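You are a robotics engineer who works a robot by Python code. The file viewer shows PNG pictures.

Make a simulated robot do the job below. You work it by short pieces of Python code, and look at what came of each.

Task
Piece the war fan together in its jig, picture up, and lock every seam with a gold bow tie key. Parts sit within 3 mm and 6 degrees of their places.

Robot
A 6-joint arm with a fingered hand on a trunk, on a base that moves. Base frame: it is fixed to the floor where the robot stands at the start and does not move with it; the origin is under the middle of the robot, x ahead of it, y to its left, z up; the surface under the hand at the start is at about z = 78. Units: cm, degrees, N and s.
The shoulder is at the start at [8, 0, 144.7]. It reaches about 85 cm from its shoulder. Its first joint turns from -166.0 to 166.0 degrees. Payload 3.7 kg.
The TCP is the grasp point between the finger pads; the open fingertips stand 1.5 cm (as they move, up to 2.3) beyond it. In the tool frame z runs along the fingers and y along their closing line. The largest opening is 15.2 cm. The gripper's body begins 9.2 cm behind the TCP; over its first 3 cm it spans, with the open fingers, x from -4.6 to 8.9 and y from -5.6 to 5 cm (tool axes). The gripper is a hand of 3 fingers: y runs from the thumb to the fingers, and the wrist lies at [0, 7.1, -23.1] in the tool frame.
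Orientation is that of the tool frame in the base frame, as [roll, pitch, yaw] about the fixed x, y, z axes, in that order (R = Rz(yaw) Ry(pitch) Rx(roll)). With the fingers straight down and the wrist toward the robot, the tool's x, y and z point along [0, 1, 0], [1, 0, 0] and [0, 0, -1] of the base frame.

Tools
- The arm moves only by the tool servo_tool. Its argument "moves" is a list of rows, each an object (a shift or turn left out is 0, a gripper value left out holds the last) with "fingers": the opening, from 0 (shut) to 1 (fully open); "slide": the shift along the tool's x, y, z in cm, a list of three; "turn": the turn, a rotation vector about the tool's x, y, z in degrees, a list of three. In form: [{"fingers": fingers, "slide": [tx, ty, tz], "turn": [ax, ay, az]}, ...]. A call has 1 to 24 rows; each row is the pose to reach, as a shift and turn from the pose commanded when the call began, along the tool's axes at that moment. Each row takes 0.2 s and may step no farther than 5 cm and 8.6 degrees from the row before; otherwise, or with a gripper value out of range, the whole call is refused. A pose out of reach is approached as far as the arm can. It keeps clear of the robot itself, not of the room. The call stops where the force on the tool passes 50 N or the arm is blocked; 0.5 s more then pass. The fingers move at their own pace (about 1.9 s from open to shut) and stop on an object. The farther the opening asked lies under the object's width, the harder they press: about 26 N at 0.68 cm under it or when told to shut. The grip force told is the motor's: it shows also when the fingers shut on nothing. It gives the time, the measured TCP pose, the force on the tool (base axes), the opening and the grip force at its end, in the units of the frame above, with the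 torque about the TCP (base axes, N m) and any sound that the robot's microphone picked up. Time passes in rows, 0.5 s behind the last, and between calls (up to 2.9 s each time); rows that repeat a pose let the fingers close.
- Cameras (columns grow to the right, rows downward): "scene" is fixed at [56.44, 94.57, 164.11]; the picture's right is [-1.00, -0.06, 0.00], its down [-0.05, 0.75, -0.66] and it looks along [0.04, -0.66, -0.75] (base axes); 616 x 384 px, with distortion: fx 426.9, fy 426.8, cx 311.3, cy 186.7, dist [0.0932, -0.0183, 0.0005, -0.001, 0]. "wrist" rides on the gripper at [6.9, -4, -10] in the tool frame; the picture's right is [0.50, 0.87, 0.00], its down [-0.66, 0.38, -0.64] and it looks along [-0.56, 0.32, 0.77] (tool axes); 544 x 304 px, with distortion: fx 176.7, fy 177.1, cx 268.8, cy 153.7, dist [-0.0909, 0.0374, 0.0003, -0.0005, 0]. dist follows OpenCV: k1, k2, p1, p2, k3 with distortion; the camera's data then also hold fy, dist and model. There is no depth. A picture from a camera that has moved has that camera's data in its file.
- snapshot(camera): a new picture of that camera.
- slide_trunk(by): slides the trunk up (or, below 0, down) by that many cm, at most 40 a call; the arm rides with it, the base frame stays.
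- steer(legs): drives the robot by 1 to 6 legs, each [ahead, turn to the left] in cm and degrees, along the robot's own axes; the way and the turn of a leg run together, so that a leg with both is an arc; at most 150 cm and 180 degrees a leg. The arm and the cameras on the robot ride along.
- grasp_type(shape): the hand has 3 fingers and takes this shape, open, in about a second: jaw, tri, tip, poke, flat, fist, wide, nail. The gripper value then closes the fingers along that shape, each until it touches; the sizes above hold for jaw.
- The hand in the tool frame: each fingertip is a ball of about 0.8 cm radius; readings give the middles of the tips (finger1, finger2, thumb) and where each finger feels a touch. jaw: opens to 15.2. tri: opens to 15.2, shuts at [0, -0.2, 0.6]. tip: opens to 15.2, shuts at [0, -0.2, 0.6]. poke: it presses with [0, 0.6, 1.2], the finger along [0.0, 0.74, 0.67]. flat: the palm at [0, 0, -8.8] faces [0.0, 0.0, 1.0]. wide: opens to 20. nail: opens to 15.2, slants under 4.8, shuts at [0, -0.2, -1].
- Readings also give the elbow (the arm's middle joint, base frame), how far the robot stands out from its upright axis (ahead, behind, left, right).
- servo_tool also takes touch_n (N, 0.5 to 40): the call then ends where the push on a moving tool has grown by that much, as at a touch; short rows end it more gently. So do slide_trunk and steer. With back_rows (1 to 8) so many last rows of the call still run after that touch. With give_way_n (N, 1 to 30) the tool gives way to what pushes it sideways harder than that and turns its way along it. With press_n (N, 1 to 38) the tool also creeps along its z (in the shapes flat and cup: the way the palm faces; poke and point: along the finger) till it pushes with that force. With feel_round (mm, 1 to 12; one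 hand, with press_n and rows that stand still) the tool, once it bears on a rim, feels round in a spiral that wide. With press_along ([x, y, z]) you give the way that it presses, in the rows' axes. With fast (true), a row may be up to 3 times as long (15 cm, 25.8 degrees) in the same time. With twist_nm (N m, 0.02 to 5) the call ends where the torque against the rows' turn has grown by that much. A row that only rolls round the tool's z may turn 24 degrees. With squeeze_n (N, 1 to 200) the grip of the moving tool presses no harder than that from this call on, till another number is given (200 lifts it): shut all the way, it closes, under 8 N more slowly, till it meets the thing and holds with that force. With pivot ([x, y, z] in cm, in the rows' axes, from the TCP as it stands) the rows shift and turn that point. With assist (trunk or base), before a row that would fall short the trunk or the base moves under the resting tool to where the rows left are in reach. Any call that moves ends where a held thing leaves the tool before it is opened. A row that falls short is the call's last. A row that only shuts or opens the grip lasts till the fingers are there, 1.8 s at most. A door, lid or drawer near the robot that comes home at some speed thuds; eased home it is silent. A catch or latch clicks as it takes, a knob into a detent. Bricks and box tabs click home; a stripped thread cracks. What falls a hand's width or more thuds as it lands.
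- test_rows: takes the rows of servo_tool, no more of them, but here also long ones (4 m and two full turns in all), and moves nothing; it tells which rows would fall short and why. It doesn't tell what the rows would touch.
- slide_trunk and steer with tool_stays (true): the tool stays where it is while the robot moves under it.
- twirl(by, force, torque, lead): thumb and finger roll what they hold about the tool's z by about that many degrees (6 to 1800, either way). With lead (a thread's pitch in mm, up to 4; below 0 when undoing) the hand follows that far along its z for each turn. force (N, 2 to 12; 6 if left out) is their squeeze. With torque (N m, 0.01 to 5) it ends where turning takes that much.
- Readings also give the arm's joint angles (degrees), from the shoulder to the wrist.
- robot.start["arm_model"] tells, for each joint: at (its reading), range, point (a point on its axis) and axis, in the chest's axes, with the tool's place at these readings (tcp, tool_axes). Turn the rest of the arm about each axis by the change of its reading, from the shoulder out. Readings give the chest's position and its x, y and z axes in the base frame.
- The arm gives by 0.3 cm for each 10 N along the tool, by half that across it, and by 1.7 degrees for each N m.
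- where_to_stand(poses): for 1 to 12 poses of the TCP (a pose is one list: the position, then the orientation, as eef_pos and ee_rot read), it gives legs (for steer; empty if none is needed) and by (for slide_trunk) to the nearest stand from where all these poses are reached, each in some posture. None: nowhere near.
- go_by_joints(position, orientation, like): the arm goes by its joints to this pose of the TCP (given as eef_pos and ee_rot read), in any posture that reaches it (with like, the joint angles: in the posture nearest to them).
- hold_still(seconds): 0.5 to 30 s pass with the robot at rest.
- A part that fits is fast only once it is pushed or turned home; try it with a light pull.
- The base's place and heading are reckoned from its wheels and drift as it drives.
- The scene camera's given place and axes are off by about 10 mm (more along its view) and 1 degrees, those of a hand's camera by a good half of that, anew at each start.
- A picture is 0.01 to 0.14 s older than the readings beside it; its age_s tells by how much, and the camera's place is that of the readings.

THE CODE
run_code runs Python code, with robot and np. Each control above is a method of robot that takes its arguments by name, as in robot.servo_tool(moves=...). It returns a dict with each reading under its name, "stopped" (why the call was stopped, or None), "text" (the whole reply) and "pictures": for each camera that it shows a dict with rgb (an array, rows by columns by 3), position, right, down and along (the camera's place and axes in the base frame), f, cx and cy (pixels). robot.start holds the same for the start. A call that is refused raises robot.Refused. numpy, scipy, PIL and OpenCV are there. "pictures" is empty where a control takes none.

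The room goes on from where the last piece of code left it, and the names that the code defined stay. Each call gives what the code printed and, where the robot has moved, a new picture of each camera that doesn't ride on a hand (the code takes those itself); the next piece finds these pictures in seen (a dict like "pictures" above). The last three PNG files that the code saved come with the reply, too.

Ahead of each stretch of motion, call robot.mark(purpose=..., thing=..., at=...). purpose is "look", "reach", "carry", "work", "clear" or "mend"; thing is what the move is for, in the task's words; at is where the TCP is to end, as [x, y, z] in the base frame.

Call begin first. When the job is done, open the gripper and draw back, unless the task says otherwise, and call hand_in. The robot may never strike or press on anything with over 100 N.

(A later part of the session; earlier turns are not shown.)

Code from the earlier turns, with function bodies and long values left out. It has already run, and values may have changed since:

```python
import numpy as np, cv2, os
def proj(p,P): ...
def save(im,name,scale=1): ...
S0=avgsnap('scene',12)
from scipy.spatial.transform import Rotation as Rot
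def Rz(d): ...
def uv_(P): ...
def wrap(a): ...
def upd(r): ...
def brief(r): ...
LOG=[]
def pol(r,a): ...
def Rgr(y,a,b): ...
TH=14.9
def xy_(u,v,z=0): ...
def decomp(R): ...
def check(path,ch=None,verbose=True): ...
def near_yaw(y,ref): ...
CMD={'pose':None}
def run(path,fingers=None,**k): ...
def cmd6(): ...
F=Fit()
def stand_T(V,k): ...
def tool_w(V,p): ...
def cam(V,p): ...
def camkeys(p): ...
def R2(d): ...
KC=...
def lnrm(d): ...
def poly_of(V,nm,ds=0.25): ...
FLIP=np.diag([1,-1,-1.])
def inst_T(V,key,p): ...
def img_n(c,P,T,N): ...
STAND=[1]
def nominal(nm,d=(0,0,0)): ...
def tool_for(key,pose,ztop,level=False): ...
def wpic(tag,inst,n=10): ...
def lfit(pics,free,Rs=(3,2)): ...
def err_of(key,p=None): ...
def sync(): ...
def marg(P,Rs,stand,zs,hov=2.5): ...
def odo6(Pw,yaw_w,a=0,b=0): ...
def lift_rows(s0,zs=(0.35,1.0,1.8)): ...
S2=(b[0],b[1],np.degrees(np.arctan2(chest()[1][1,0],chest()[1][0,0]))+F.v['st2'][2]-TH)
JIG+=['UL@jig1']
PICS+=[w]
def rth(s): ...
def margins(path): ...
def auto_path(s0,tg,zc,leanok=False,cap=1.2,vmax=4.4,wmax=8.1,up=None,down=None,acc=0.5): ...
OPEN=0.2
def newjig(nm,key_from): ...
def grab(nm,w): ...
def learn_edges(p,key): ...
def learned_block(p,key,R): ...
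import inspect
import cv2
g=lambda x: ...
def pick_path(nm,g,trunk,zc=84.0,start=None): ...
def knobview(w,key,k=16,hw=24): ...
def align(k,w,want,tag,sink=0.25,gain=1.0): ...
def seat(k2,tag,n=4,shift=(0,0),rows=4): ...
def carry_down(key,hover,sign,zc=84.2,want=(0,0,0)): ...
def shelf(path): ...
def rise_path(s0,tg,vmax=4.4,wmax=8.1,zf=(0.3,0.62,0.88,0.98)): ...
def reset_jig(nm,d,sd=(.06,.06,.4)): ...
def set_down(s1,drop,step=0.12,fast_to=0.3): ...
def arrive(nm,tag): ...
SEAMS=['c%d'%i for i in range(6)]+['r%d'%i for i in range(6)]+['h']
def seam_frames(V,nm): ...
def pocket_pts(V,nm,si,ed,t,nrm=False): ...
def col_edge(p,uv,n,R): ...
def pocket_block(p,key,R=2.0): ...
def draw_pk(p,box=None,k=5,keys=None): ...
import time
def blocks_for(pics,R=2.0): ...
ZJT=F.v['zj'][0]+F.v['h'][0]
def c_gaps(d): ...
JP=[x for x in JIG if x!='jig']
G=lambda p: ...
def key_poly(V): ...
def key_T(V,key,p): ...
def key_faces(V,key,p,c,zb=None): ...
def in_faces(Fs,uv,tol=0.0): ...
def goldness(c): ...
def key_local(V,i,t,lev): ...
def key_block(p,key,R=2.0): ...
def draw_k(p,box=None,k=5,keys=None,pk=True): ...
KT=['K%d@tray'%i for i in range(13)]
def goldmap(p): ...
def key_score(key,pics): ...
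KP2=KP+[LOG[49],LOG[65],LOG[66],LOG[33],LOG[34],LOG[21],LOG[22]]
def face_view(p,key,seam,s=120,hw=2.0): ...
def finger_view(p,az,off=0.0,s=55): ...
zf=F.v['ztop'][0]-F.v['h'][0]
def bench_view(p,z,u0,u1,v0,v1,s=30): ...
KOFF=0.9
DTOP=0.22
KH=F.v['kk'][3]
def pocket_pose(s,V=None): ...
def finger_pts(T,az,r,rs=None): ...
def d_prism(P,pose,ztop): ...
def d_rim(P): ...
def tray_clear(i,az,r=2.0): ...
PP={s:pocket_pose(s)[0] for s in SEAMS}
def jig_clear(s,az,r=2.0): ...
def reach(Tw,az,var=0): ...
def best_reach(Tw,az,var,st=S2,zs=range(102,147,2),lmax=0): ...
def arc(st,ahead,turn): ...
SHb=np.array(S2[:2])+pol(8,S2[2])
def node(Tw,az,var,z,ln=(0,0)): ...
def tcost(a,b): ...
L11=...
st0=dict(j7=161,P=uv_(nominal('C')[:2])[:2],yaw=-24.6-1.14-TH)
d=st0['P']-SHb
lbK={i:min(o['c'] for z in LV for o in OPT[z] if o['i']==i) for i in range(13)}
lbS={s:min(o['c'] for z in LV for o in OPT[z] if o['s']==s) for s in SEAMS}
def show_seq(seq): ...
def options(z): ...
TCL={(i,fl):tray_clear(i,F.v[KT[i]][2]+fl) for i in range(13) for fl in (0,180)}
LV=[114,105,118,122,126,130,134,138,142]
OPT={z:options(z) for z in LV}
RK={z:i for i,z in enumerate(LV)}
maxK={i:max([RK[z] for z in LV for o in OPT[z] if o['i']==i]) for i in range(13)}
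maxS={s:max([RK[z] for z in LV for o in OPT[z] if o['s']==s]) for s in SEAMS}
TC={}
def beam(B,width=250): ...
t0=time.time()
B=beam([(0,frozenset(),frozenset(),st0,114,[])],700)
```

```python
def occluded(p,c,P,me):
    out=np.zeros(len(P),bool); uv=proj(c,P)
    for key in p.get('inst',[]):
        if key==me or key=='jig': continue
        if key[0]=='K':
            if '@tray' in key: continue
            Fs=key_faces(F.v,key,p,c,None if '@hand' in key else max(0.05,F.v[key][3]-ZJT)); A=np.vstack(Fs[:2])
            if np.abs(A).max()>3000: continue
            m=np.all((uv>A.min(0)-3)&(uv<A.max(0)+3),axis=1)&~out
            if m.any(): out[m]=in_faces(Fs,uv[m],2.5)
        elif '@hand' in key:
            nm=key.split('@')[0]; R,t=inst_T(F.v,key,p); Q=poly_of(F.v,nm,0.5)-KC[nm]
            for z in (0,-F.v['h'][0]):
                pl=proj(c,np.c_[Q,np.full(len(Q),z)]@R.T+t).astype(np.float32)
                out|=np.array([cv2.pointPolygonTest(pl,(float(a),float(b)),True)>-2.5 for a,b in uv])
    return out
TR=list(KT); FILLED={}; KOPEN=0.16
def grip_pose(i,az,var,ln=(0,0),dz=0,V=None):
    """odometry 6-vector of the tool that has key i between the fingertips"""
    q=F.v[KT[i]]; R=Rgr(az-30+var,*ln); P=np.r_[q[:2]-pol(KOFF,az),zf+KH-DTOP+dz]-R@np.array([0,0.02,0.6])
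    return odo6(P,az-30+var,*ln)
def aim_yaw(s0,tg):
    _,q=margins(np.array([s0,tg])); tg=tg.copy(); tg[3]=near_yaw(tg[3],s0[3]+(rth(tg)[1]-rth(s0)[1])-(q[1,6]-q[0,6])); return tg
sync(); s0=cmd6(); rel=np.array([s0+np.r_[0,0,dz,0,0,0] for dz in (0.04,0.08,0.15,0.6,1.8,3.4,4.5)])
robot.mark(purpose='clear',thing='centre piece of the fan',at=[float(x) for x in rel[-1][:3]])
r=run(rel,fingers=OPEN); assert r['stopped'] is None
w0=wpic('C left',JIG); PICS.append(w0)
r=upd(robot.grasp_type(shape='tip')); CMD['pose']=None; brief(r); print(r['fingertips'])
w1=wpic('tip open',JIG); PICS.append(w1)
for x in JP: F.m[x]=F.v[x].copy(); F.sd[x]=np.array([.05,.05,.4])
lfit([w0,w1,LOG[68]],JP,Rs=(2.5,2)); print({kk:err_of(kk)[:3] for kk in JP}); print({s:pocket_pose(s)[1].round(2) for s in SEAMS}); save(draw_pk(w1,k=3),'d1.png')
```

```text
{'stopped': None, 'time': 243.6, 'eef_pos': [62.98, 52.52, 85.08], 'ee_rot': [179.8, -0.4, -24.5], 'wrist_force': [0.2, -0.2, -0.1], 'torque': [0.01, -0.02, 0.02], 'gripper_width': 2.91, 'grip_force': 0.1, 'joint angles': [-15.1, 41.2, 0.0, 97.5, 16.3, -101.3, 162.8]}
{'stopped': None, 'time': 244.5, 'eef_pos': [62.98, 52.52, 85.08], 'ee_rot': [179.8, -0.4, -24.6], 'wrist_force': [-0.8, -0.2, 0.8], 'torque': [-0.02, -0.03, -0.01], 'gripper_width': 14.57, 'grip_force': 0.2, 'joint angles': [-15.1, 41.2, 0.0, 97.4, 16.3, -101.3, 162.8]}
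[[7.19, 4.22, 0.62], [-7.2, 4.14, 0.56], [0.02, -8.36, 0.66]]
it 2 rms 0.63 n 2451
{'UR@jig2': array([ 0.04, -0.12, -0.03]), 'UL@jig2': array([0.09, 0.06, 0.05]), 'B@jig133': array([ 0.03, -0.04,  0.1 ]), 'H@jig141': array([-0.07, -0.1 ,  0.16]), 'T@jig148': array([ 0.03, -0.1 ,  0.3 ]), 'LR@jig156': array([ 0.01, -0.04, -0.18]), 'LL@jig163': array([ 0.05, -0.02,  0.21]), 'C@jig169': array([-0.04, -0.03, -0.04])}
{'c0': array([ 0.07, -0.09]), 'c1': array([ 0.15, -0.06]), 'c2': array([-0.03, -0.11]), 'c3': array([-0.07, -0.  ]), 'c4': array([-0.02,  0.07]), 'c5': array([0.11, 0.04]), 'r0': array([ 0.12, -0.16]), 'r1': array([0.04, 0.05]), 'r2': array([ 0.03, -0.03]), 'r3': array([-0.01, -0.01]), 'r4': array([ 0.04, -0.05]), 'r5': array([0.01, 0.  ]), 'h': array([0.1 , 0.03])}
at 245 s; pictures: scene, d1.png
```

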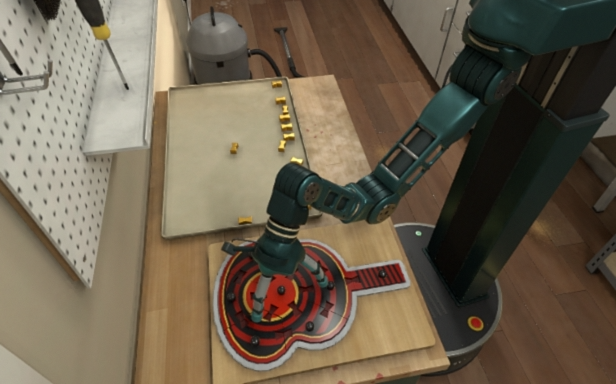

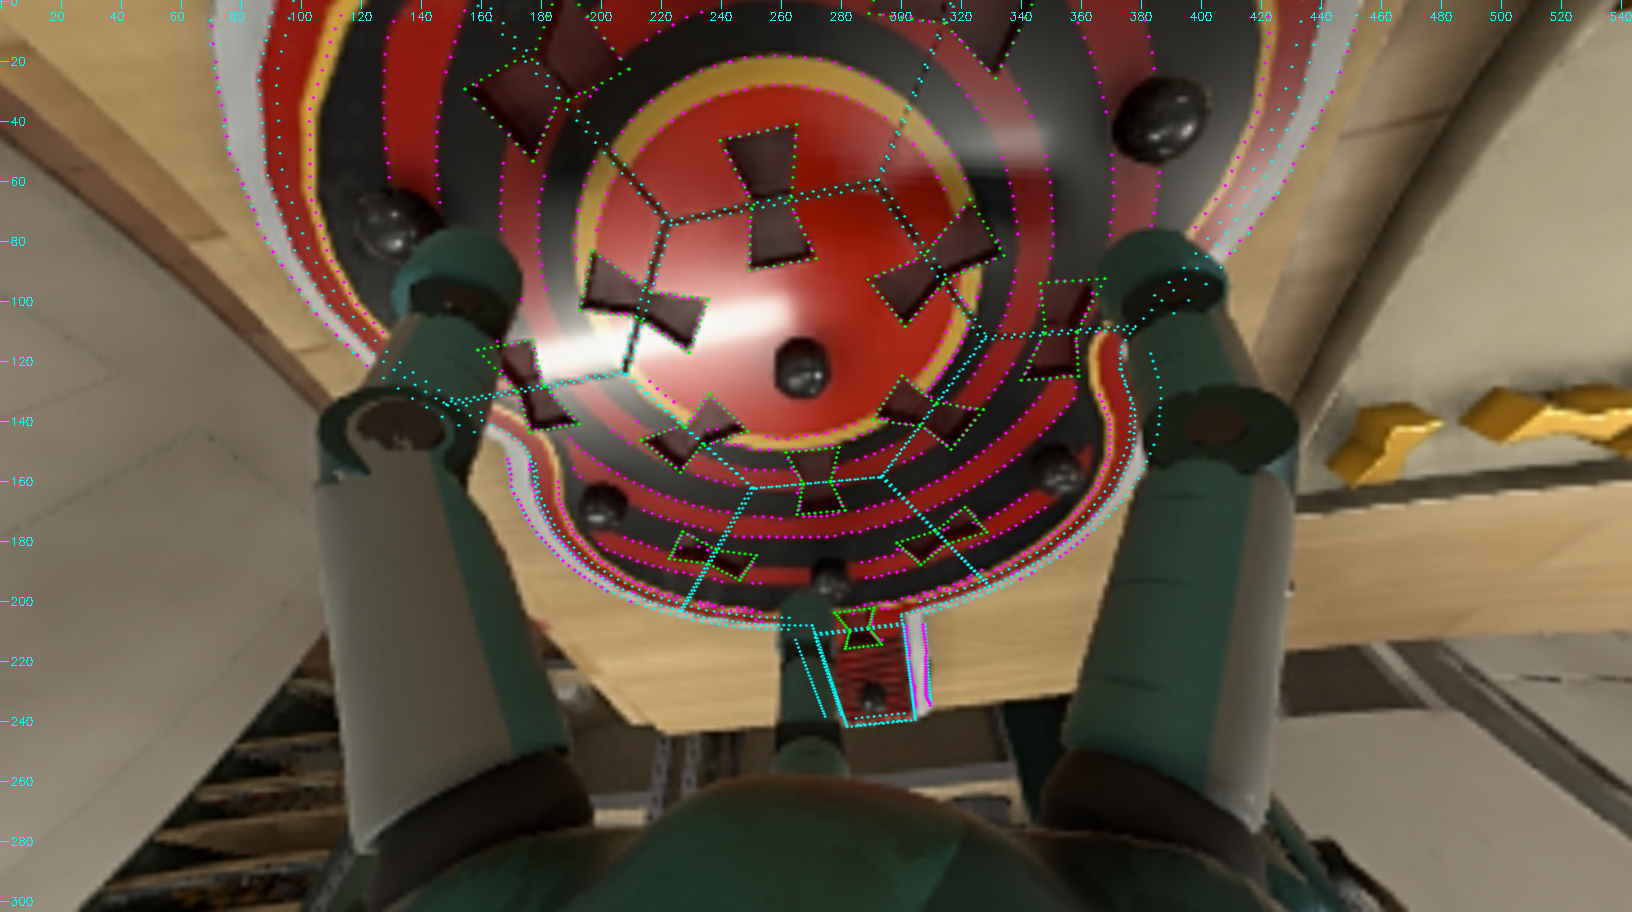

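```python
def key_reach_path(job,s0,zc=85.0,dz=1.85,extra=0):
    tg=aim_yaw(s0,grip_pose(job['i'],job['az'],job['var'],job.get('ln',(0,0)),dz+extra))
    return auto_path(s0,tg,max(zc,tg[2]),False,vmax=4.4,wmax=8.2,down=[tg+np.r_[0,0,0.9,0,0,0]] if extra==0 else None)+(tg,)
def mkjob(i,azb,var,s,azp,ln=(0,0)):
    f=lambda a0,want:a0 if abs(wrap(a0-TH-want))<90 else a0+180
    return dict(i=i,az=f(F.v[KT[i]][2],azb),var=var,s=s,azp=f(PP[s][2],azp),ln=ln)
def key_hover(job,tag):
    kk_=KT[job['i']]; w=wpic(tag,TR); near=[x for x in TR if np.linalg.norm(F.v[x][:2]-F.v[kk_][:2])<14]
    F.sd[w['id']]=np.array([.15,.15,.1,.1,.1,.15])
    for x in near: F.m[x]=F.v[x].copy(); F.sd[x]=np.array([.06,.06,1.5])
    lfit([w],near,Rs=(4,2.5,1.8)); F.show(kk_,w['id']); job['az']=near_yaw(F.v[kk_][2],job['az']) if abs(wrap(F.v[kk_][2]-job['az']))<90 else near_yaw(F.v[kk_][2]+180,job['az'])
    save(draw_k(w,(170,370,60,210),7),'d1.png'); return w
job=mkjob(12,77,-120,'c5',119); sync(); path,m,tg=key_reach_path(job,cmd6()); print(path.round(1)); assert m>0.5
robot.mark(purpose='reach',thing='gold bow tie key',at=[float(tg[0]),float(tg[1]),80.4])
r=run(path,fingers=KOPEN); assert r['stopped'] is None; print(r['fingertips'])
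w=key_hover(job,'K12 hover'); save(finger_view(w,30,0.9),'d2.png')
```

```text
shape [0. 0. 0. 0. 0. 0. 0. 0. 0.] worst margin 1.93
n 14 reach margin 6.8 j6 min -101.1 j7 162..140 (max abs 162) elbow z 90.9 j2max 52 j4 69..97
[[ 64.3  51.6  85.  -25.7  -0.2   0.4]
 [ 66.8  49.3  85.  -28.   -0.2   0.4]
 [ 69.7  46.2  85.  -30.8  -0.2   0.3]
 [ 72.3  43.   85.  -33.5  -0.1   0.3]
 [ 74.6  39.5  85.  -36.3  -0.1   0.3]
 [ 76.7  35.9  85.  -39.   -0.1   0.2]
 [ 78.5  32.1  85.  -41.6  -0.1   0.2]
 [ 80.   28.2  85.  -44.2  -0.1   0.2]
 [ 81.2  24.1  85.  -46.9  -0.1   0.1]
 [ 82.1  20.1  85.  -49.5  -0.    0.1]
 [ 82.7  15.9  85.  -52.   -0.    0.1]
 [ 82.9  11.7  84.8 -54.6  -0.    0. ]
 [ 82.9   8.5  83.8 -56.5  -0.    0. ]
 [ 82.9   8.1  82.3 -56.8   0.    0. ]]
{'stopped': None, 'time': 247.9, 'eef_pos': [82.94, 8.01, 82.0], 'ee_rot': [-179.9, 0.4, -56.8], 'wrist_force': [0.5, -0.4, -0.9], 'torque': [0.0, 0.0, 0.01], 'gripper_width': 2.41, 'grip_force': 0.0, 'joint angles': [39.2, 51.2, 0.0, 67.6, 28.8, -89.6, 139.7]}
[[1.64, 1.01, 0.63], [-1.69, 0.95, 0.62], [-0.01, -2.02, 0.58]]
it 2 rms 0.73 n 188
K12@tray [84.26  7.82 90.37] +- [0.02 0.03 0.6 ]
w71 [ 0.    0.06 -0.07 -0.03 -0.04  0.01] +- [0.02 0.03 0.03 0.05 0.09 0.07]
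at 248 s; pictures: scene, d1.png, d2.png
```

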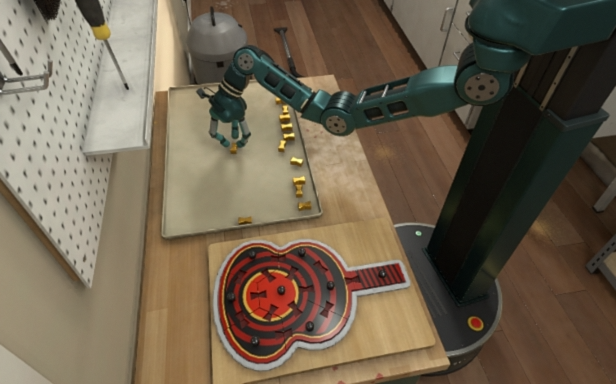

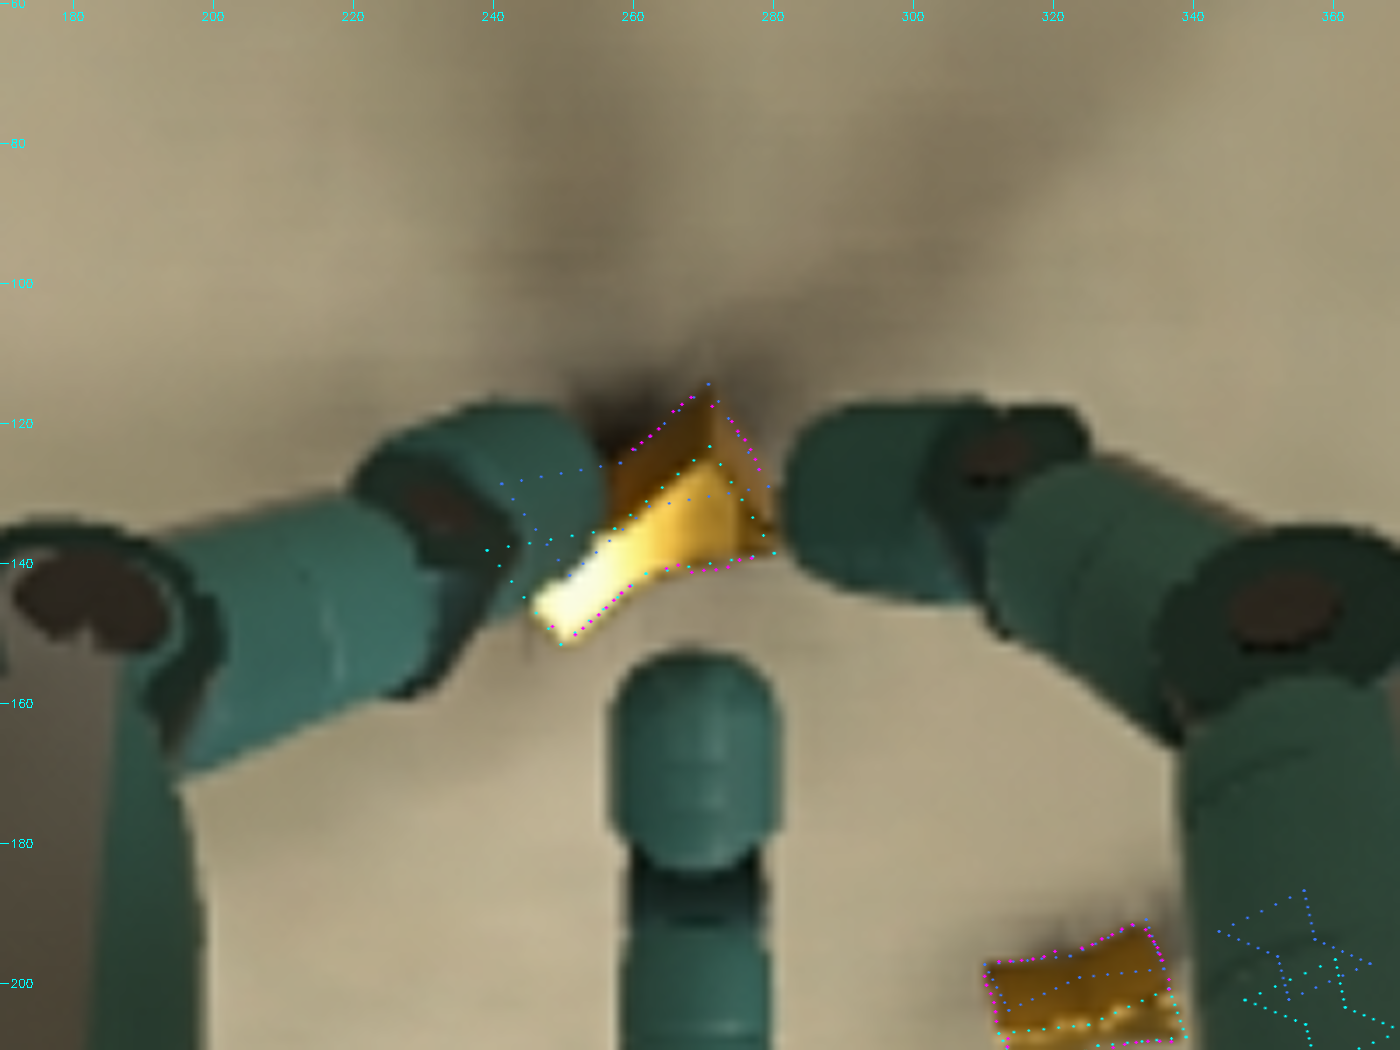

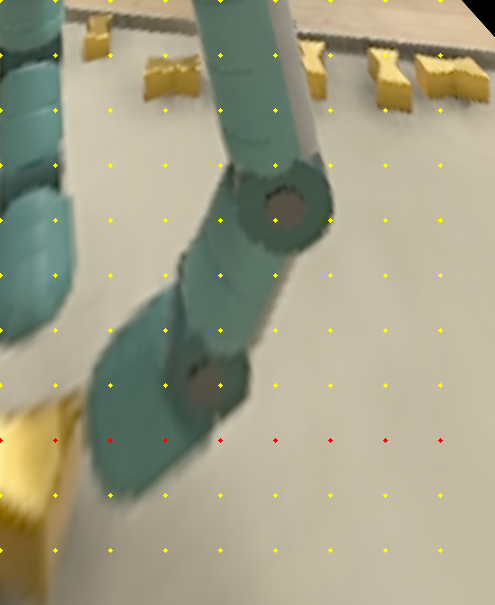

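```python
F.add('kc',[0.06,0.06,0.03],[.06,.06,.05],over=True)
def key_local(V,i,t,lev,alt=None):
    """alt: 0 sharp; 1 bevel line on the flat face; 2 bevel line on the side; 3,4 bevel lines of an upright corner"""
    Q=key_poly(V); E=np.roll(Q,-1,0)-Q; N=-lnrm(E); P=np.c_[Q[i]+E[i]*t[:,None],-lev*V['kk'][3]]
    if alt is None: return P
    c=np.where(lev>0.5,V['kc'][1],V['kc'][0]); U=E/np.linalg.norm(E,axis=1)[:,None]
    P[:,:2]+=-N[i]*(c*(alt==1))[:,None]+(U[i]*(alt==3)[:,None]-U[i-1]*(alt==4)[:,None])*V['kc'][2]; P[:,2]+=np.where(lev>0.5,c,-c)*(alt==2)
    return P
def key_block(p,key,R=2.0):
    V=F.v; c=cam(V,p); Rw,tw=key_T(V,key,p); none=(lambda V:np.zeros(0)),[]; sc=p['id'][0]=='s'; st=key.split('@')[1]
    u0=proj(c,tw); Hh,Ww=p['rgb'].shape[:2]
    if not(-20<u0[0]<Ww+20 and -20<u0[1]<Hh+20): return none
    Q=key_poly(V); E=np.roll(Q,-1,0)-Q; No=np.c_[-lnrm(E),np.zeros(6)]@Rw.T
    mid=np.c_[Q+E/2,np.zeros(6)]@Rw.T+tw; facing=np.sum((c['position']-mid)*No,1)>0
    px=c['f']/np.linalg.norm(tw-c['position']); ns=int(np.clip(1.6*px/1.8,2,9)); L=[]
    vis=1.0 if not st.startswith('jig') else (V[key][3]-ZJT)/V['kk'][3]
    vis=min(vis,p.get('kvis',1.0)) if st.startswith('hand') else vis
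    for i in range(6):
        for t in np.linspace(.14,.86,ns):
            if not facing[i]: L.append((i,t,0,0))
            elif vis>=1: L.append((i,t,1,0))
        if facing[i]!=facing[i-1] and i not in(2,5):
            for lv in np.linspace(.17,.83,ns):
                if lv<vis-0.1: L.append((i,0,lv,1))
    i,t,lev,ver=[np.array(x) for x in zip(*L)]; i=i.astype(int); lev=lev.astype(float); t=t.astype(float); P=key_local(V,i,t,lev)@Rw.T+tw
    N=np.where(ver[:,None]>0,No[i]+No[i-1],No[i]); T=np.where(ver[:,None]>0,Rw[:,2],np.cross(Rw[:,2],No[i])); uv,n=img_n(c,P,T,N)
    ok=(uv[:,0]>3)&(uv[:,0]<Ww-4)&(uv[:,1]>3)&(uv[:,1]<Hh-4)
    if not ok.any(): return none
    i,t,lev,ver,P,uv,n=[x[ok] for x in (i,t,lev,ver,P,uv,n)]
    Fs=key_faces(V,key,p,c); inn=in_faces(Fs,uv-1.2*n); out=in_faces(Fs,uv+1.2*n)
    flip=out&~inn; n[flip]*=-1; ok=inn!=out; ok&=~in_faces(Fs,uv+2.2*n)
    V2=dict(V); V2['kc']=np.full(3,0.06); a1_=np.where(ver>0,3,1); ext=[np.sum((proj(c,key_local(V2,i,t,lev,a)@Rw.T+tw)-uv)*n,1) for a in (a1_,a1_+1)]; alt=a1_+(ext[1]>ext[0])
    uv=proj(c,key_local(V,i,t,lev,alt)@Rw.T+tw)
    for k2_ in p.get('inst',[]):
        if k2_[0]=='K' and k2_!=key and np.linalg.norm(proj(c,key_T(V,k2_,p)[1])-u0)<70: ok&=~in_faces(key_faces(V,k2_,p,c),uv,2.5)
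    off,g_,pk,ci,co=col_edge(p,uv,n,R); ok&=g_&(pk>8)&goldness(ci)&~goldness(co)
    sg=np.sign(co.sum(1)-ci.sum(1)); i,t,lev,alt,n,sg,m=i[ok],t[ok],lev[ok],alt[ok],n[ok],sg[ok],(uv+off[:,None]*n)[ok]
    def fn(V):
        if len(t)==0: return np.zeros(0)
        Rw,tw=key_T(V,key,p); return (np.sum((proj(cam(V,p),key_local(V,i,t,lev,alt)@Rw.T+tw)-m)*n,1)+sg*V['bk'][1]+V['bk'][0])/0.5
    p.setdefault('meas',{})[key]=(m,uv); ks=camkeys(p)+['kk','kc','bk',key,'ztop','h']
    if sc and 'wpic' in p: ks+=camkeys(p['wpic'])
    return fn,ks
F.add('bk',[0.1,-0.1],[0.25,0.3],over=True)
KP3=[p for p in KP2 if p['id'][0]=='w']+[LOG[69],LOG[70],LOG[71],LOG[52],LOG[56],LOG[33],LOG[34]]
KP3=list({p['id']:p for p in KP3}.values())
for p in KP3: p['inst']=[x for x in p['inst'] if x[0]!='K']+KT
for x in KT: F.m[x]=F.v[x].copy(); F.sd[x]=np.array([.3,.3,5])
for R_ in (2,1.5):
    F.solve(blocks_for(KP3,R_)+[key_block(S0,x,1.5) for x in KT],KT+['kk','kc','bk']+[p['id'] for p in KP3],iters=3,verbose=True)
F.show('kk','kc','bk',*KT,'w71'); KH=F.v['kk'][3]
save(draw_k(w,(225,305,100,165),16,KT),'d1.png')
```

```text
it 2 rms 0.62 n 9725
it 2 rms 0.58 n 9803
kk [0.42 0.86 1.57 1.65] +- [0.   0.   0.   0.01]
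kc [ 0.08  0.01 -0.05] +- [0.01 0.01 0.01]
bk [-0.08  0.12] +- [0.03 0.01]
K0@tray [76.63 33.12  8.21] +- [0.01 0.   0.17]
K1@tray [62.55 27.14 15.57] +- [0.01 0.01 0.38]
K2@tray [64.41 22.28 95.45] +- [0.01 0.01 0.34]
K3@tray [64.76 18.7  15.06] +- [0.01 0.01 0.26]
K4@tray [ 66.01  11.67 -15.65] +- [0.01 0.01 0.25]
K5@tray [70.82  5.68 87.07] +- [0.01 0.01 0.38]
K6@tray [69.28  1.69 14.16] +- [0.02 0.01 0.26]
K7@tray [70.43 -2.57 15.1 ] +- [0.01 0.01 0.28]
K8@tray [71.54 -6.82 14.82] +- [0.01 0.01 0.23]
K9@tray [ 71.74 -10.42  98.31] +- [0.01 0.01 0.61]
K10@tray [ 73.8  -15.08   3.73] +- [0.04 0.08 2.78]
K11@tray [ 76.07 -23.79  15.02] +- [0.01 0.02 0.57]
K12@tray [84.24  7.77 91.69] +- [0.   0.01 0.14]
w71 [-0.01  0.04 -0.06 -0.   -0.06 -0.08] +- [0.01 0.02 0.02 0.05 0.07 0.05]
at 248 s; pictures: d1.png
```

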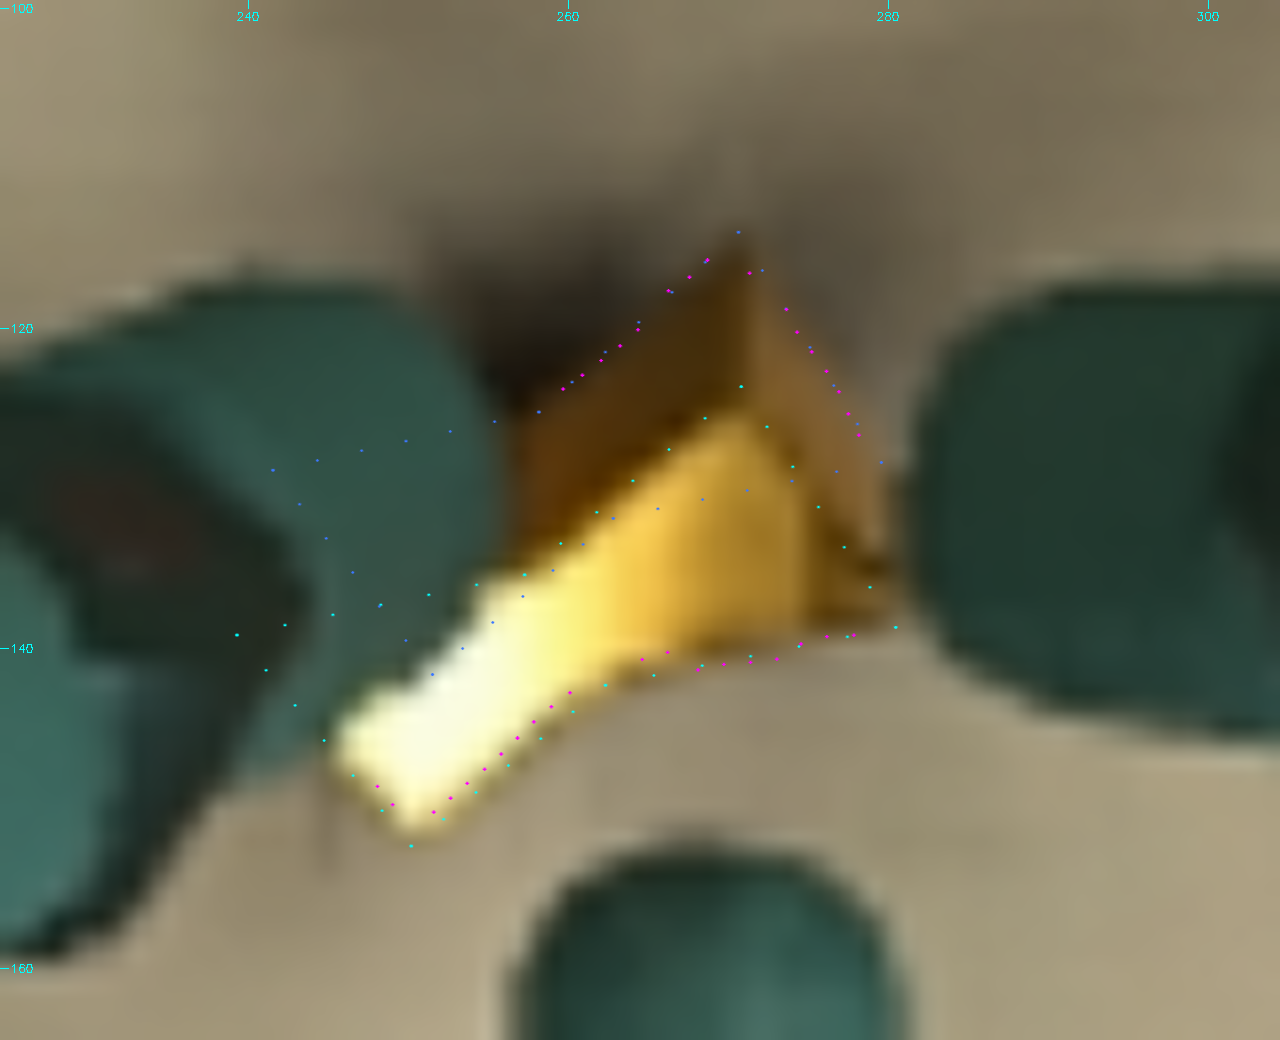

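```python
DTOP=KH-1.36
def tool_now(w):
    t,R=tool_w(F.v,w); Rs,ts=stand_T(F.v,STAND[0]); return np.r_[Rs.T@(t-ts),decomp(Rs.T@R)]
def key_grab(job,w,sq=4):
    i=job['i']; sync(); s0=cmd6(); now=tool_now(w); tg=grip_pose(i,job['az'],job['var'],job['ln']); d=tg-now; d[3]=wrap(d[3]); d[4:]=0; print('shift',d.round(2))
    fz=(0.1,0.3,0.55,0.8,0.95,1); fx=(0.7,1,1,1,1,1)
    path=np.array([s0+d*np.array([a,a,b,a,0,0]) for a,b in zip(fx,fz)]); check(path); r=run(path,touch_n=4.5)
    if r['stopped'] is not None: return None,None
    r=upd(robot.servo_tool(moves=[{'fingers':0}]*2,squeeze_n=sq)); brief(r); print(r['fingertips'],r.get('touch'))
    k='K%d@tray2'%i; F.add(k,F.v[KT[i]],[.15,.15,3],over=True); TR.remove(KT[i]); w2=wpic('K%d grip'%i,[k]+TR)
    F.m[w2['id']]=F.v[w['id']].copy(); F.v[w2['id']]=F.v[w['id']].copy(); F.sd[w2['id']]=np.array([.07,.07,.05,.1,.1,.1])
    lfit([w2],[k],Rs=(3,2,1.5)); F.show(k,w2['id']); kh='K%d@hand'%i; F.add(kh,key_hand_from(w2,k),[.05,.05,.03,1,1,2],over=True); print('in hand',F.v[kh].round(2))
    save(draw_k(w2,(215,325,95,180),12),'d2.png'); return w2,kh
def key_hand_from(p,key):
    R,t=key_T(F.v,key,p); tt,Rt=tool_w(F.v,p); M=Rt.T@R
    yaw=np.degrees(np.arctan2((FLIP@M)[1,0],(FLIP@M)[0,0])); e=np.degrees(Rot.from_matrix(M@(FLIP@Rz(yaw)).T).as_rotvec())
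    return np.r_[Rt.T@(t-tt),e[:2],yaw]
job['az']=near_yaw(F.v[KT[12]][2],job['az']); print(job)
w,kh=key_grab(job,w)
```

```text
{'i': 12, 'az': np.float64(91.69051585029736), 'var': -120, 's': 'c5', 'azp': np.float64(134.524285554384), 'ln': (0, 0)}
shift [-0.03 -0.03 -1.46 -0.34  0.    0.  ]
n 6 reach margin 6.5 j6 min -89.8 j7 140..139 (max abs 140) elbow z 94.7 j2max 51 j4 68..69
{'stopped': None, 'time': 249.3, 'eef_pos': [83.0, 7.88, 80.59], 'ee_rot': [-179.9, 0.4, -57.4], 'wrist_force': [1.1, 0.3, 0.4], 'torque': [0.01, 0.01, 0.01], 'gripper_width': 2.41, 'grip_force': 0.1, 'joint angles': [39.2, 50.0, 0.0, 67.0, 28.6, -87.7, 139.3]}
{'stopped': None, 'time': 250.6, 'eef_pos': [83.0, 7.88, 80.61], 'ee_rot': [-179.9, 0.4, -57.4], 'wrist_force': [0.5, 0.0, 0.7], 'torque': [0.02, -0.01, 0.03], 'gripper_width': 1.12, 'grip_force': 3.9, 'joint angles': [39.2, 50.0, 0.0, 67.0, 28.6, -87.8, 139.3]}
[[1.14, 0.78, 0.59], [-1.18, 0.73, 0.62], [0.03, -1.21, 0.61]] [[0.69, 0.42, 0.59], [-0.9, 0.3, 0.6], [-0.21, -0.56, 0.61]]
it 1 rms 0.69 n 136
K12@tray2 [84.07  7.66 89.93] +- [0.03 0.04 0.74]
w72 [-0.04  0.12 -0.    0.    0.   -0.05] +- [0.02 0.02 0.02 0.05 0.08 0.07]
in hand [ -0.75  -0.24   0.41  -0.13   0.45 148.44]
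at 251 s; pictures: scene, d2.png
```

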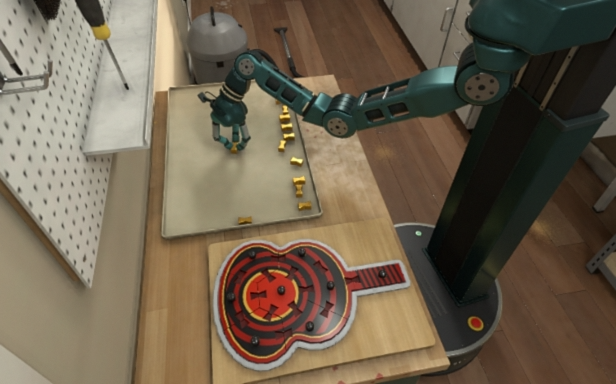

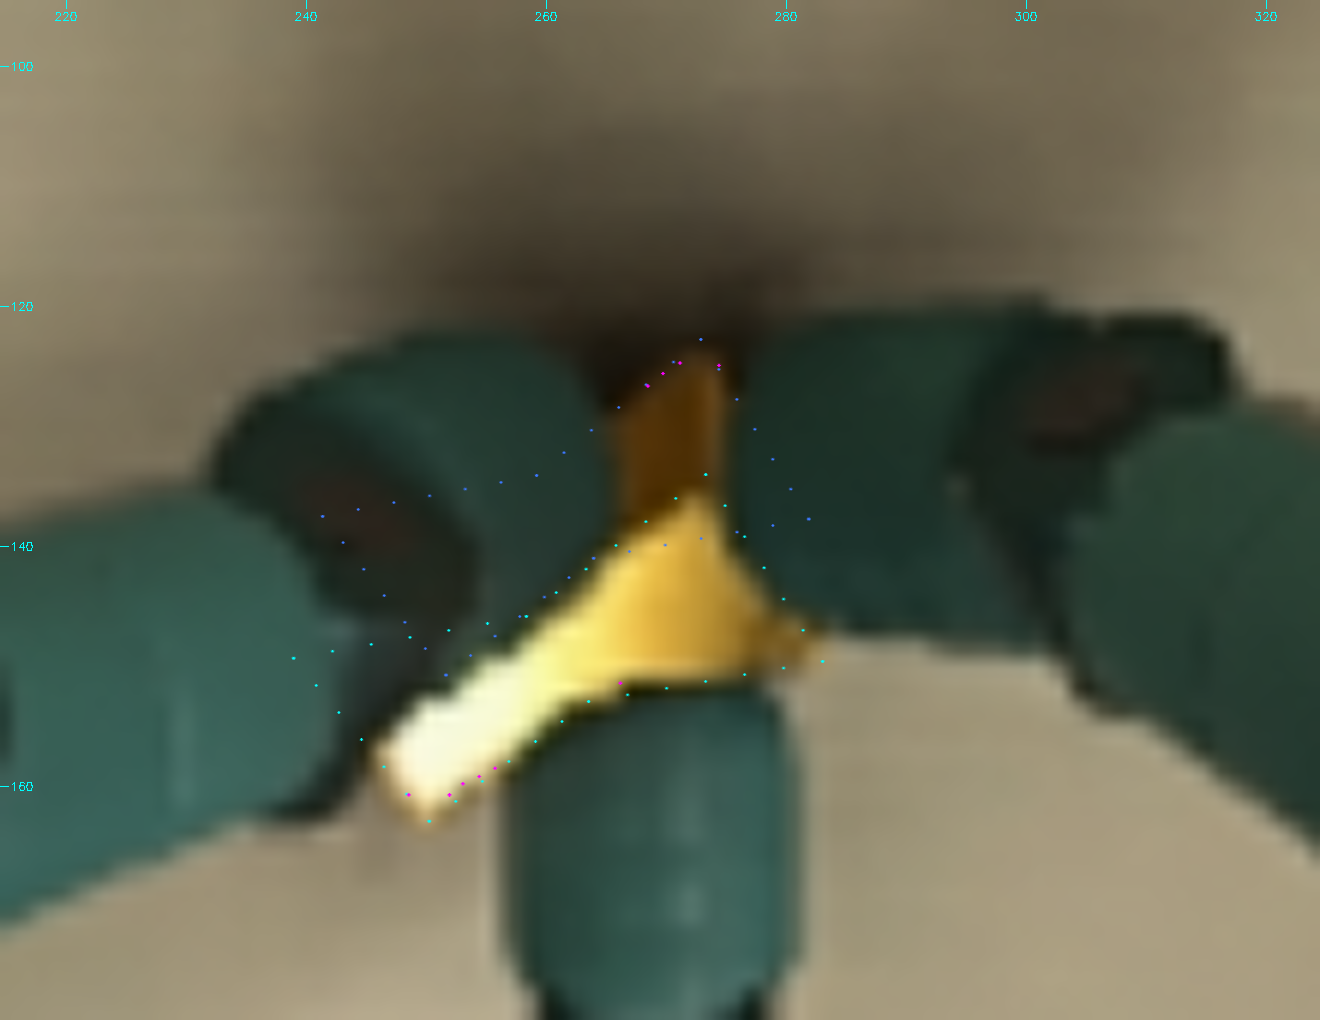

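```python
src=inspect.getsource(col_edge).replace('def col_edge(p,uv,n,R):','def col_edge(p,uv,n,R,mask=True):').replace('    for d in (-1.5,0,1.5): ok&=samp(fm,q+d*n)<0.1','    for d in ((-1.5,0,1.5) if mask else ()): ok&=samp(fm,q+d*n)<0.1'); exec(src)
def near_finger_gap(p,c,P):
    """distance (cm) between the sight lines to P and the axes of the two fingers on the camera's side"""
    t,R=tool_w(F.v,p); r=0.78+0.52*p['state']['gripper_width']; A=[]
    for a in (30,-90):
        for f in np.linspace(0,1,8): A.append(np.r_[pol(r+1.7*f,a),0.6-1.75*f])
    A=np.array(A)@R.T+t; D=P-c['position']; L=np.linalg.norm(D,axis=1); D=D/L[:,None]; W=A-c['position']
    s=np.clip(D@W.T,0,L[:,None]); return np.linalg.norm(W[None]-s[...,None]*D[:,None],axis=2).min(1)
def key_block(p,key,R=2.0):
    V=F.v; c=cam(V,p); Rw,tw=key_T(V,key,p); none=(lambda V:np.zeros(0)),[]; sc=p['id'][0]=='s'; st=key.split('@')[1]
    u0=proj(c,tw); Hh,Ww=p['rgb'].shape[:2]
    if not(-20<u0[0]<Ww+20 and -20<u0[1]<Hh+20): return none
    held=(not sc) and np.linalg.norm(tw-tool_w(V,p)[0])<1.9
    Q=key_poly(V); E=np.roll(Q,-1,0)-Q; No=np.c_[-lnrm(E),np.zeros(6)]@Rw.T
    mid=np.c_[Q+E/2,np.zeros(6)]@Rw.T+tw; facing=np.sum((c['position']-mid)*No,1)>0
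    px=c['f']/np.linalg.norm(tw-c['position']); ns=int(np.clip(1.6*px/1.8,2,10)); L=[]
    vis=1.0 if not st.startswith('jig') else (V[key][3]-ZJT)/V['kk'][3]
    vis=min(vis,p.get('kvis',1.0)) if st.startswith('hand') else vis
    for i in range(6):
        for t in np.linspace(.12,.88,ns):
            if not facing[i]: L.append((i,t,0,0))
            elif vis>=1: L.append((i,t,1,0))
        if facing[i]!=facing[i-1] and i not in(2,5):
            for lv in np.linspace(.17,.83,ns):
                if lv<vis-0.1: L.append((i,0,lv,1))
    i,t,lev,ver=[np.array(x) for x in zip(*L)]; i=i.astype(int); lev=lev.astype(float); t=t.astype(float); P=key_local(V,i,t,lev)@Rw.T+tw
    N=np.where(ver[:,None]>0,No[i]+No[i-1],No[i]); T=np.where(ver[:,None]>0,Rw[:,2],np.cross(Rw[:,2],No[i])); uv,n=img_n(c,P,T,N)
    ok=(uv[:,0]>3)&(uv[:,0]<Ww-4)&(uv[:,1]>3)&(uv[:,1]<Hh-4)
    if not ok.any(): return none
    i,t,lev,ver,P,uv,n=[x[ok] for x in (i,t,lev,ver,P,uv,n)]
    Fs=key_faces(V,key,p,c); inn=in_faces(Fs,uv-1.2*n); out=in_faces(Fs,uv+1.2*n)
    flip=out&~inn; n[flip]*=-1; ok=inn!=out; ok&=~in_faces(Fs,uv+2.2*n)
    V2=dict(V); V2['kc']=np.full(3,0.06); a1_=np.where(ver>0,3,1); ext=[np.sum((proj(c,key_local(V2,i,t,lev,a)@Rw.T+tw)-uv)*n,1) for a in (a1_,a1_+1)]; alt=a1_+(ext[1]>ext[0])
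    uv=proj(c,key_local(V,i,t,lev,alt)@Rw.T+tw)
    for k2_ in p.get('inst',[]):
        if k2_[0]=='K' and k2_!=key and not held and np.linalg.norm(proj(c,key_T(V,k2_,p)[1])-u0)<70: ok&=~in_faces(key_faces(V,k2_,p,c),uv,2.5)
    off,g_,pk,ci,co=col_edge(p,uv,n,R,mask=not held); ok&=g_&(pk>7)&goldness(ci)&~goldness(co)
    if held: ok&=near_finger_gap(p,c,P)>0.93
    sg=np.sign(co.sum(1)-ci.sum(1)); i,t,lev,alt,n,sg,m=i[ok],t[ok],lev[ok],alt[ok],n[ok],sg[ok],(uv+off[:,None]*n)[ok]
    def fn(V):
        if len(t)==0: return np.zeros(0)
        Rw,tw=key_T(V,key,p); return (np.sum((proj(cam(V,p),key_local(V,i,t,lev,alt)@Rw.T+tw)-m)*n,1)+sg*V['bk'][1]+V['bk'][0])/0.5
    p.setdefault('meas',{})[key]=(m,uv); ks=camkeys(p)+['kk','kc','bk',key,'ztop','h']
    if sc and 'wpic' in p: ks+=camkeys(p['wpic'])
    return fn,ks
k='K12@tray2'; lfit([w],[k],Rs=(2,1.5)); F.show(k,w['id']); F.add(kh,key_hand_from(w,k),[.05,.05,.03,1,1,2],over=True); print(F.v[kh].round(2)); save(draw_k(w,(225,305,105,175),15),'d2.png')
```

```text
it 1 rms 0.68 n 155
K12@tray2 [84.06  7.68 89.32] +- [0.02 0.03 0.55]
w72 [-0.04  0.12 -0.01  0.    0.02 -0.05] +- [0.02 0.02 0.02 0.05 0.08 0.07]
[ -0.78  -0.24   0.41  -0.12   0.46 147.83]
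at 251 s; pictures: d2.png
```

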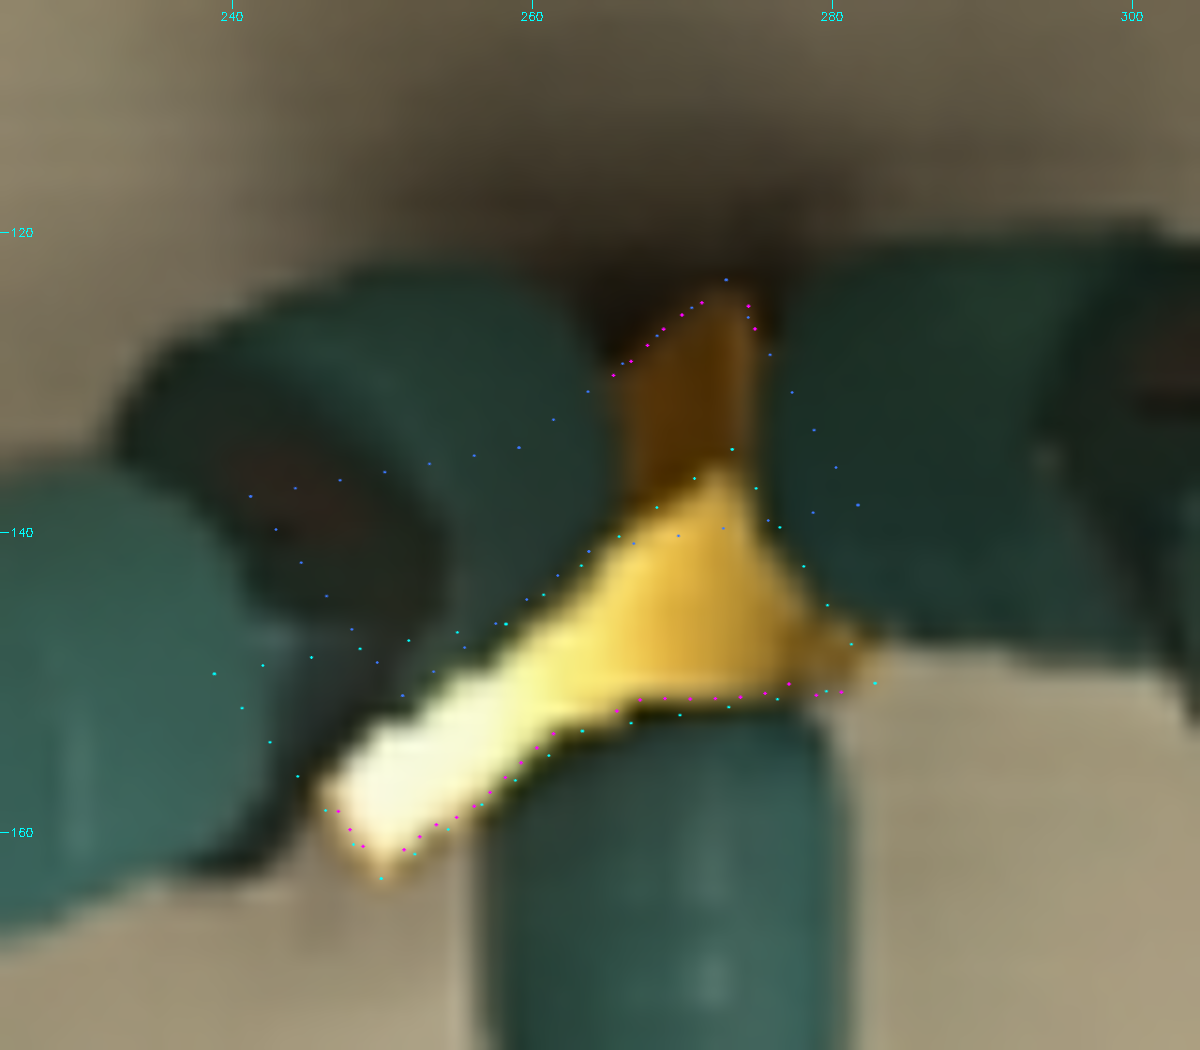

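```python
def pocket_for(job):
    q,mm=pocket_pose(job['s']); q[2]=near_yaw(q[2],job['azp']) if abs(wrap(q[2]-job['azp']))<90 else near_yaw(q[2]+180,job['azp']); return q
def key_target(job,kh,hover):
    q=pocket_for(job); e=F.v[kh]; flip=0 if abs(wrap(e[5]-(30-job['var'])))<90 else 180
    return tool_for(kh,np.r_[q[:2],q[2]+flip],ZJT+hover+KH,True)
def key_err(job,kh,p):
    """foot of the held key against the pocket: along, across (cm), yaw (deg), height over the fan"""
    q=pocket_for(job); R,t=key_T(F.v,kh,p); b=t-R[:,2]*KH; yaw=np.degrees(np.arctan2(R[1,0]-R[0,1],R[0,0]+R[1,1]))
    return np.r_[(b[:2]-q[:2])@R2(q[2]),(yaw-q[2]+90)%180-90,b[2]-ZJT]
def key_carry_path(job,kh,hover=0.65,zc=85.3):
    sync(); s0=cmd6(); s1=s0+np.r_[0,0,0.9,0,0,0]; tg=aim_yaw(s1,key_target(job,kh,hover))
    path,m=auto_path(s1,tg,zc,False,vmax=4.3,wmax=8.1,up=[s0+np.r_[0,0,2.4,0,0,0]],down=[tg+np.r_[0,0,1.2,0,0,0]],acc=0.45)
    return np.vstack([lift_rows(s0,(0.3,0.9)),path]),m
def neighbours(s): return [x for x in JP if any(f[0]==s for f in seam_frames(F.v,x.split('@')[0]))]
def key_over(job,kh,tag,kvis=1.0,sd=(.04,.04,.015,.7,.7,1.5),draw_=True):
    k='K%d@hand%d'%(job['i'],len(LOG)); F.add(k,F.v[kh],list(sd),over=True); F.m[k][2:5]=F.m[kh][2:5]
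    w=wpic(tag,[k]+JIG); w['filled']=list(FILLED); w['kvis']=kvis; F.sd[w['id']]=np.array([.15,.15,.1,.1,.1,.15]); PICS.append(w)
    lfit([w],[k],Rs=(3.5,))
    nb=neighbours(job['s'])
    for x in nb: F.m[x]=F.v[x].copy(); F.sd[x]=np.array([.02,.02,.15])
    lfit([w],[k]+nb,Rs=(2.2,1.6)); F.show(k,w['id']); e=key_err(job,k,w); print(tag,'err',e.round(2),'halves',pocket_pose(job['s'])[1].round(2))
    if draw_: save(draw_k(w,(205,335,85,180),11),'d1.png')
    return w,k,e
path,m=key_carry_path(job,kh); print(path.round(1)); assert m>0.5
robot.mark(purpose='carry',thing='gold bow tie key',at=[float(path[-1][0]),float(path[-1][1]),82.4])
r=run(path); assert r['stopped'] is None; print(r['fingertips'],r.get('touch'))
w,k,e=key_over(job,kh,'K12 over'); save(draw_k(w,k=3),'d2.png')
```

```text
shape [0. 0. 0. 0. 0. 0. 0. 0. 0.] worst margin 2.15
n 14 reach margin 6.9 j6 min -103.1 j7 141..147 (max abs 148) elbow z 91.3 j2max 52 j4 69..91
[[ 82.9   8.1  80.9 -57.1   0.    0. ]
 [ 82.9   8.1  81.5 -57.1   0.    0. ]
 [ 82.9   8.1  82.9 -57.1   0.    0. ]
 [ 82.9  10.4  84.3 -54.9   0.   -0. ]
 [ 82.8  14.3  84.9 -51.2   0.   -0.1]
 [ 82.4  18.2  85.1 -47.3   0.   -0.1]
 [ 81.6  22.1  85.3 -43.5   0.   -0.1]
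 [ 80.7  25.9  85.3 -39.6   0.   -0.2]
 [ 79.4  29.7  85.3 -35.6   0.1  -0.2]
 [ 77.9  33.3  85.3 -31.7   0.1  -0.3]
 [ 76.2  36.9  85.3 -27.7   0.1  -0.3]
 [ 74.1  40.3  85.1 -23.6   0.1  -0.3]
 [ 71.9  43.5  84.8 -19.6   0.1  -0.4]
 [ 69.4  46.5  84.7 -15.4   0.1  -0.4]
 [ 67.4  48.6  84.7 -12.5   0.1  -0.5]
 [ 67.3  48.8  83.5 -12.2   0.1  -0.5]]
{'stopped': None, 'time': 254.2, 'eef_pos': [67.4, 48.7, 83.76], 'ee_rot': [-179.6, 0.6, -12.2], 'wrist_force': [-0.3, -0.1, -0.3], 'torque': [-0.01, 0.01, 0.01], 'gripper_width': 1.11, 'grip_force': 3.6, 'joint angles': [-6.2, 42.6, 0.0, 90.4, 29.3, -101.4, 147.4]}
[[1.14, 0.78, 0.59], [-1.18, 0.73, 0.62], [0.03, -1.21, 0.61]] [[0.64, 0.4, 0.61], [-0.81, 0.25, 0.65], [-0.26, -0.59, 0.64]]
it 3 rms 0.89 n 768
it 1 rms 0.79 n 805
K12@hand73 [ -0.78  -0.24   0.4   -0.15   0.35 148.6 ] +- [0.02 0.02 0.01 0.67 0.64 0.75]
w73 [ 0.03  0.09  0.01  0.12 -0.28 -0.02] +- [0.   0.01 0.01 0.03 0.03 0.02]
K12 over err [-0.04 -0.1   0.75  0.8 ] halves [0.1  0.01]
at 254 s; pictures: scene, d1.png, d2.png
```

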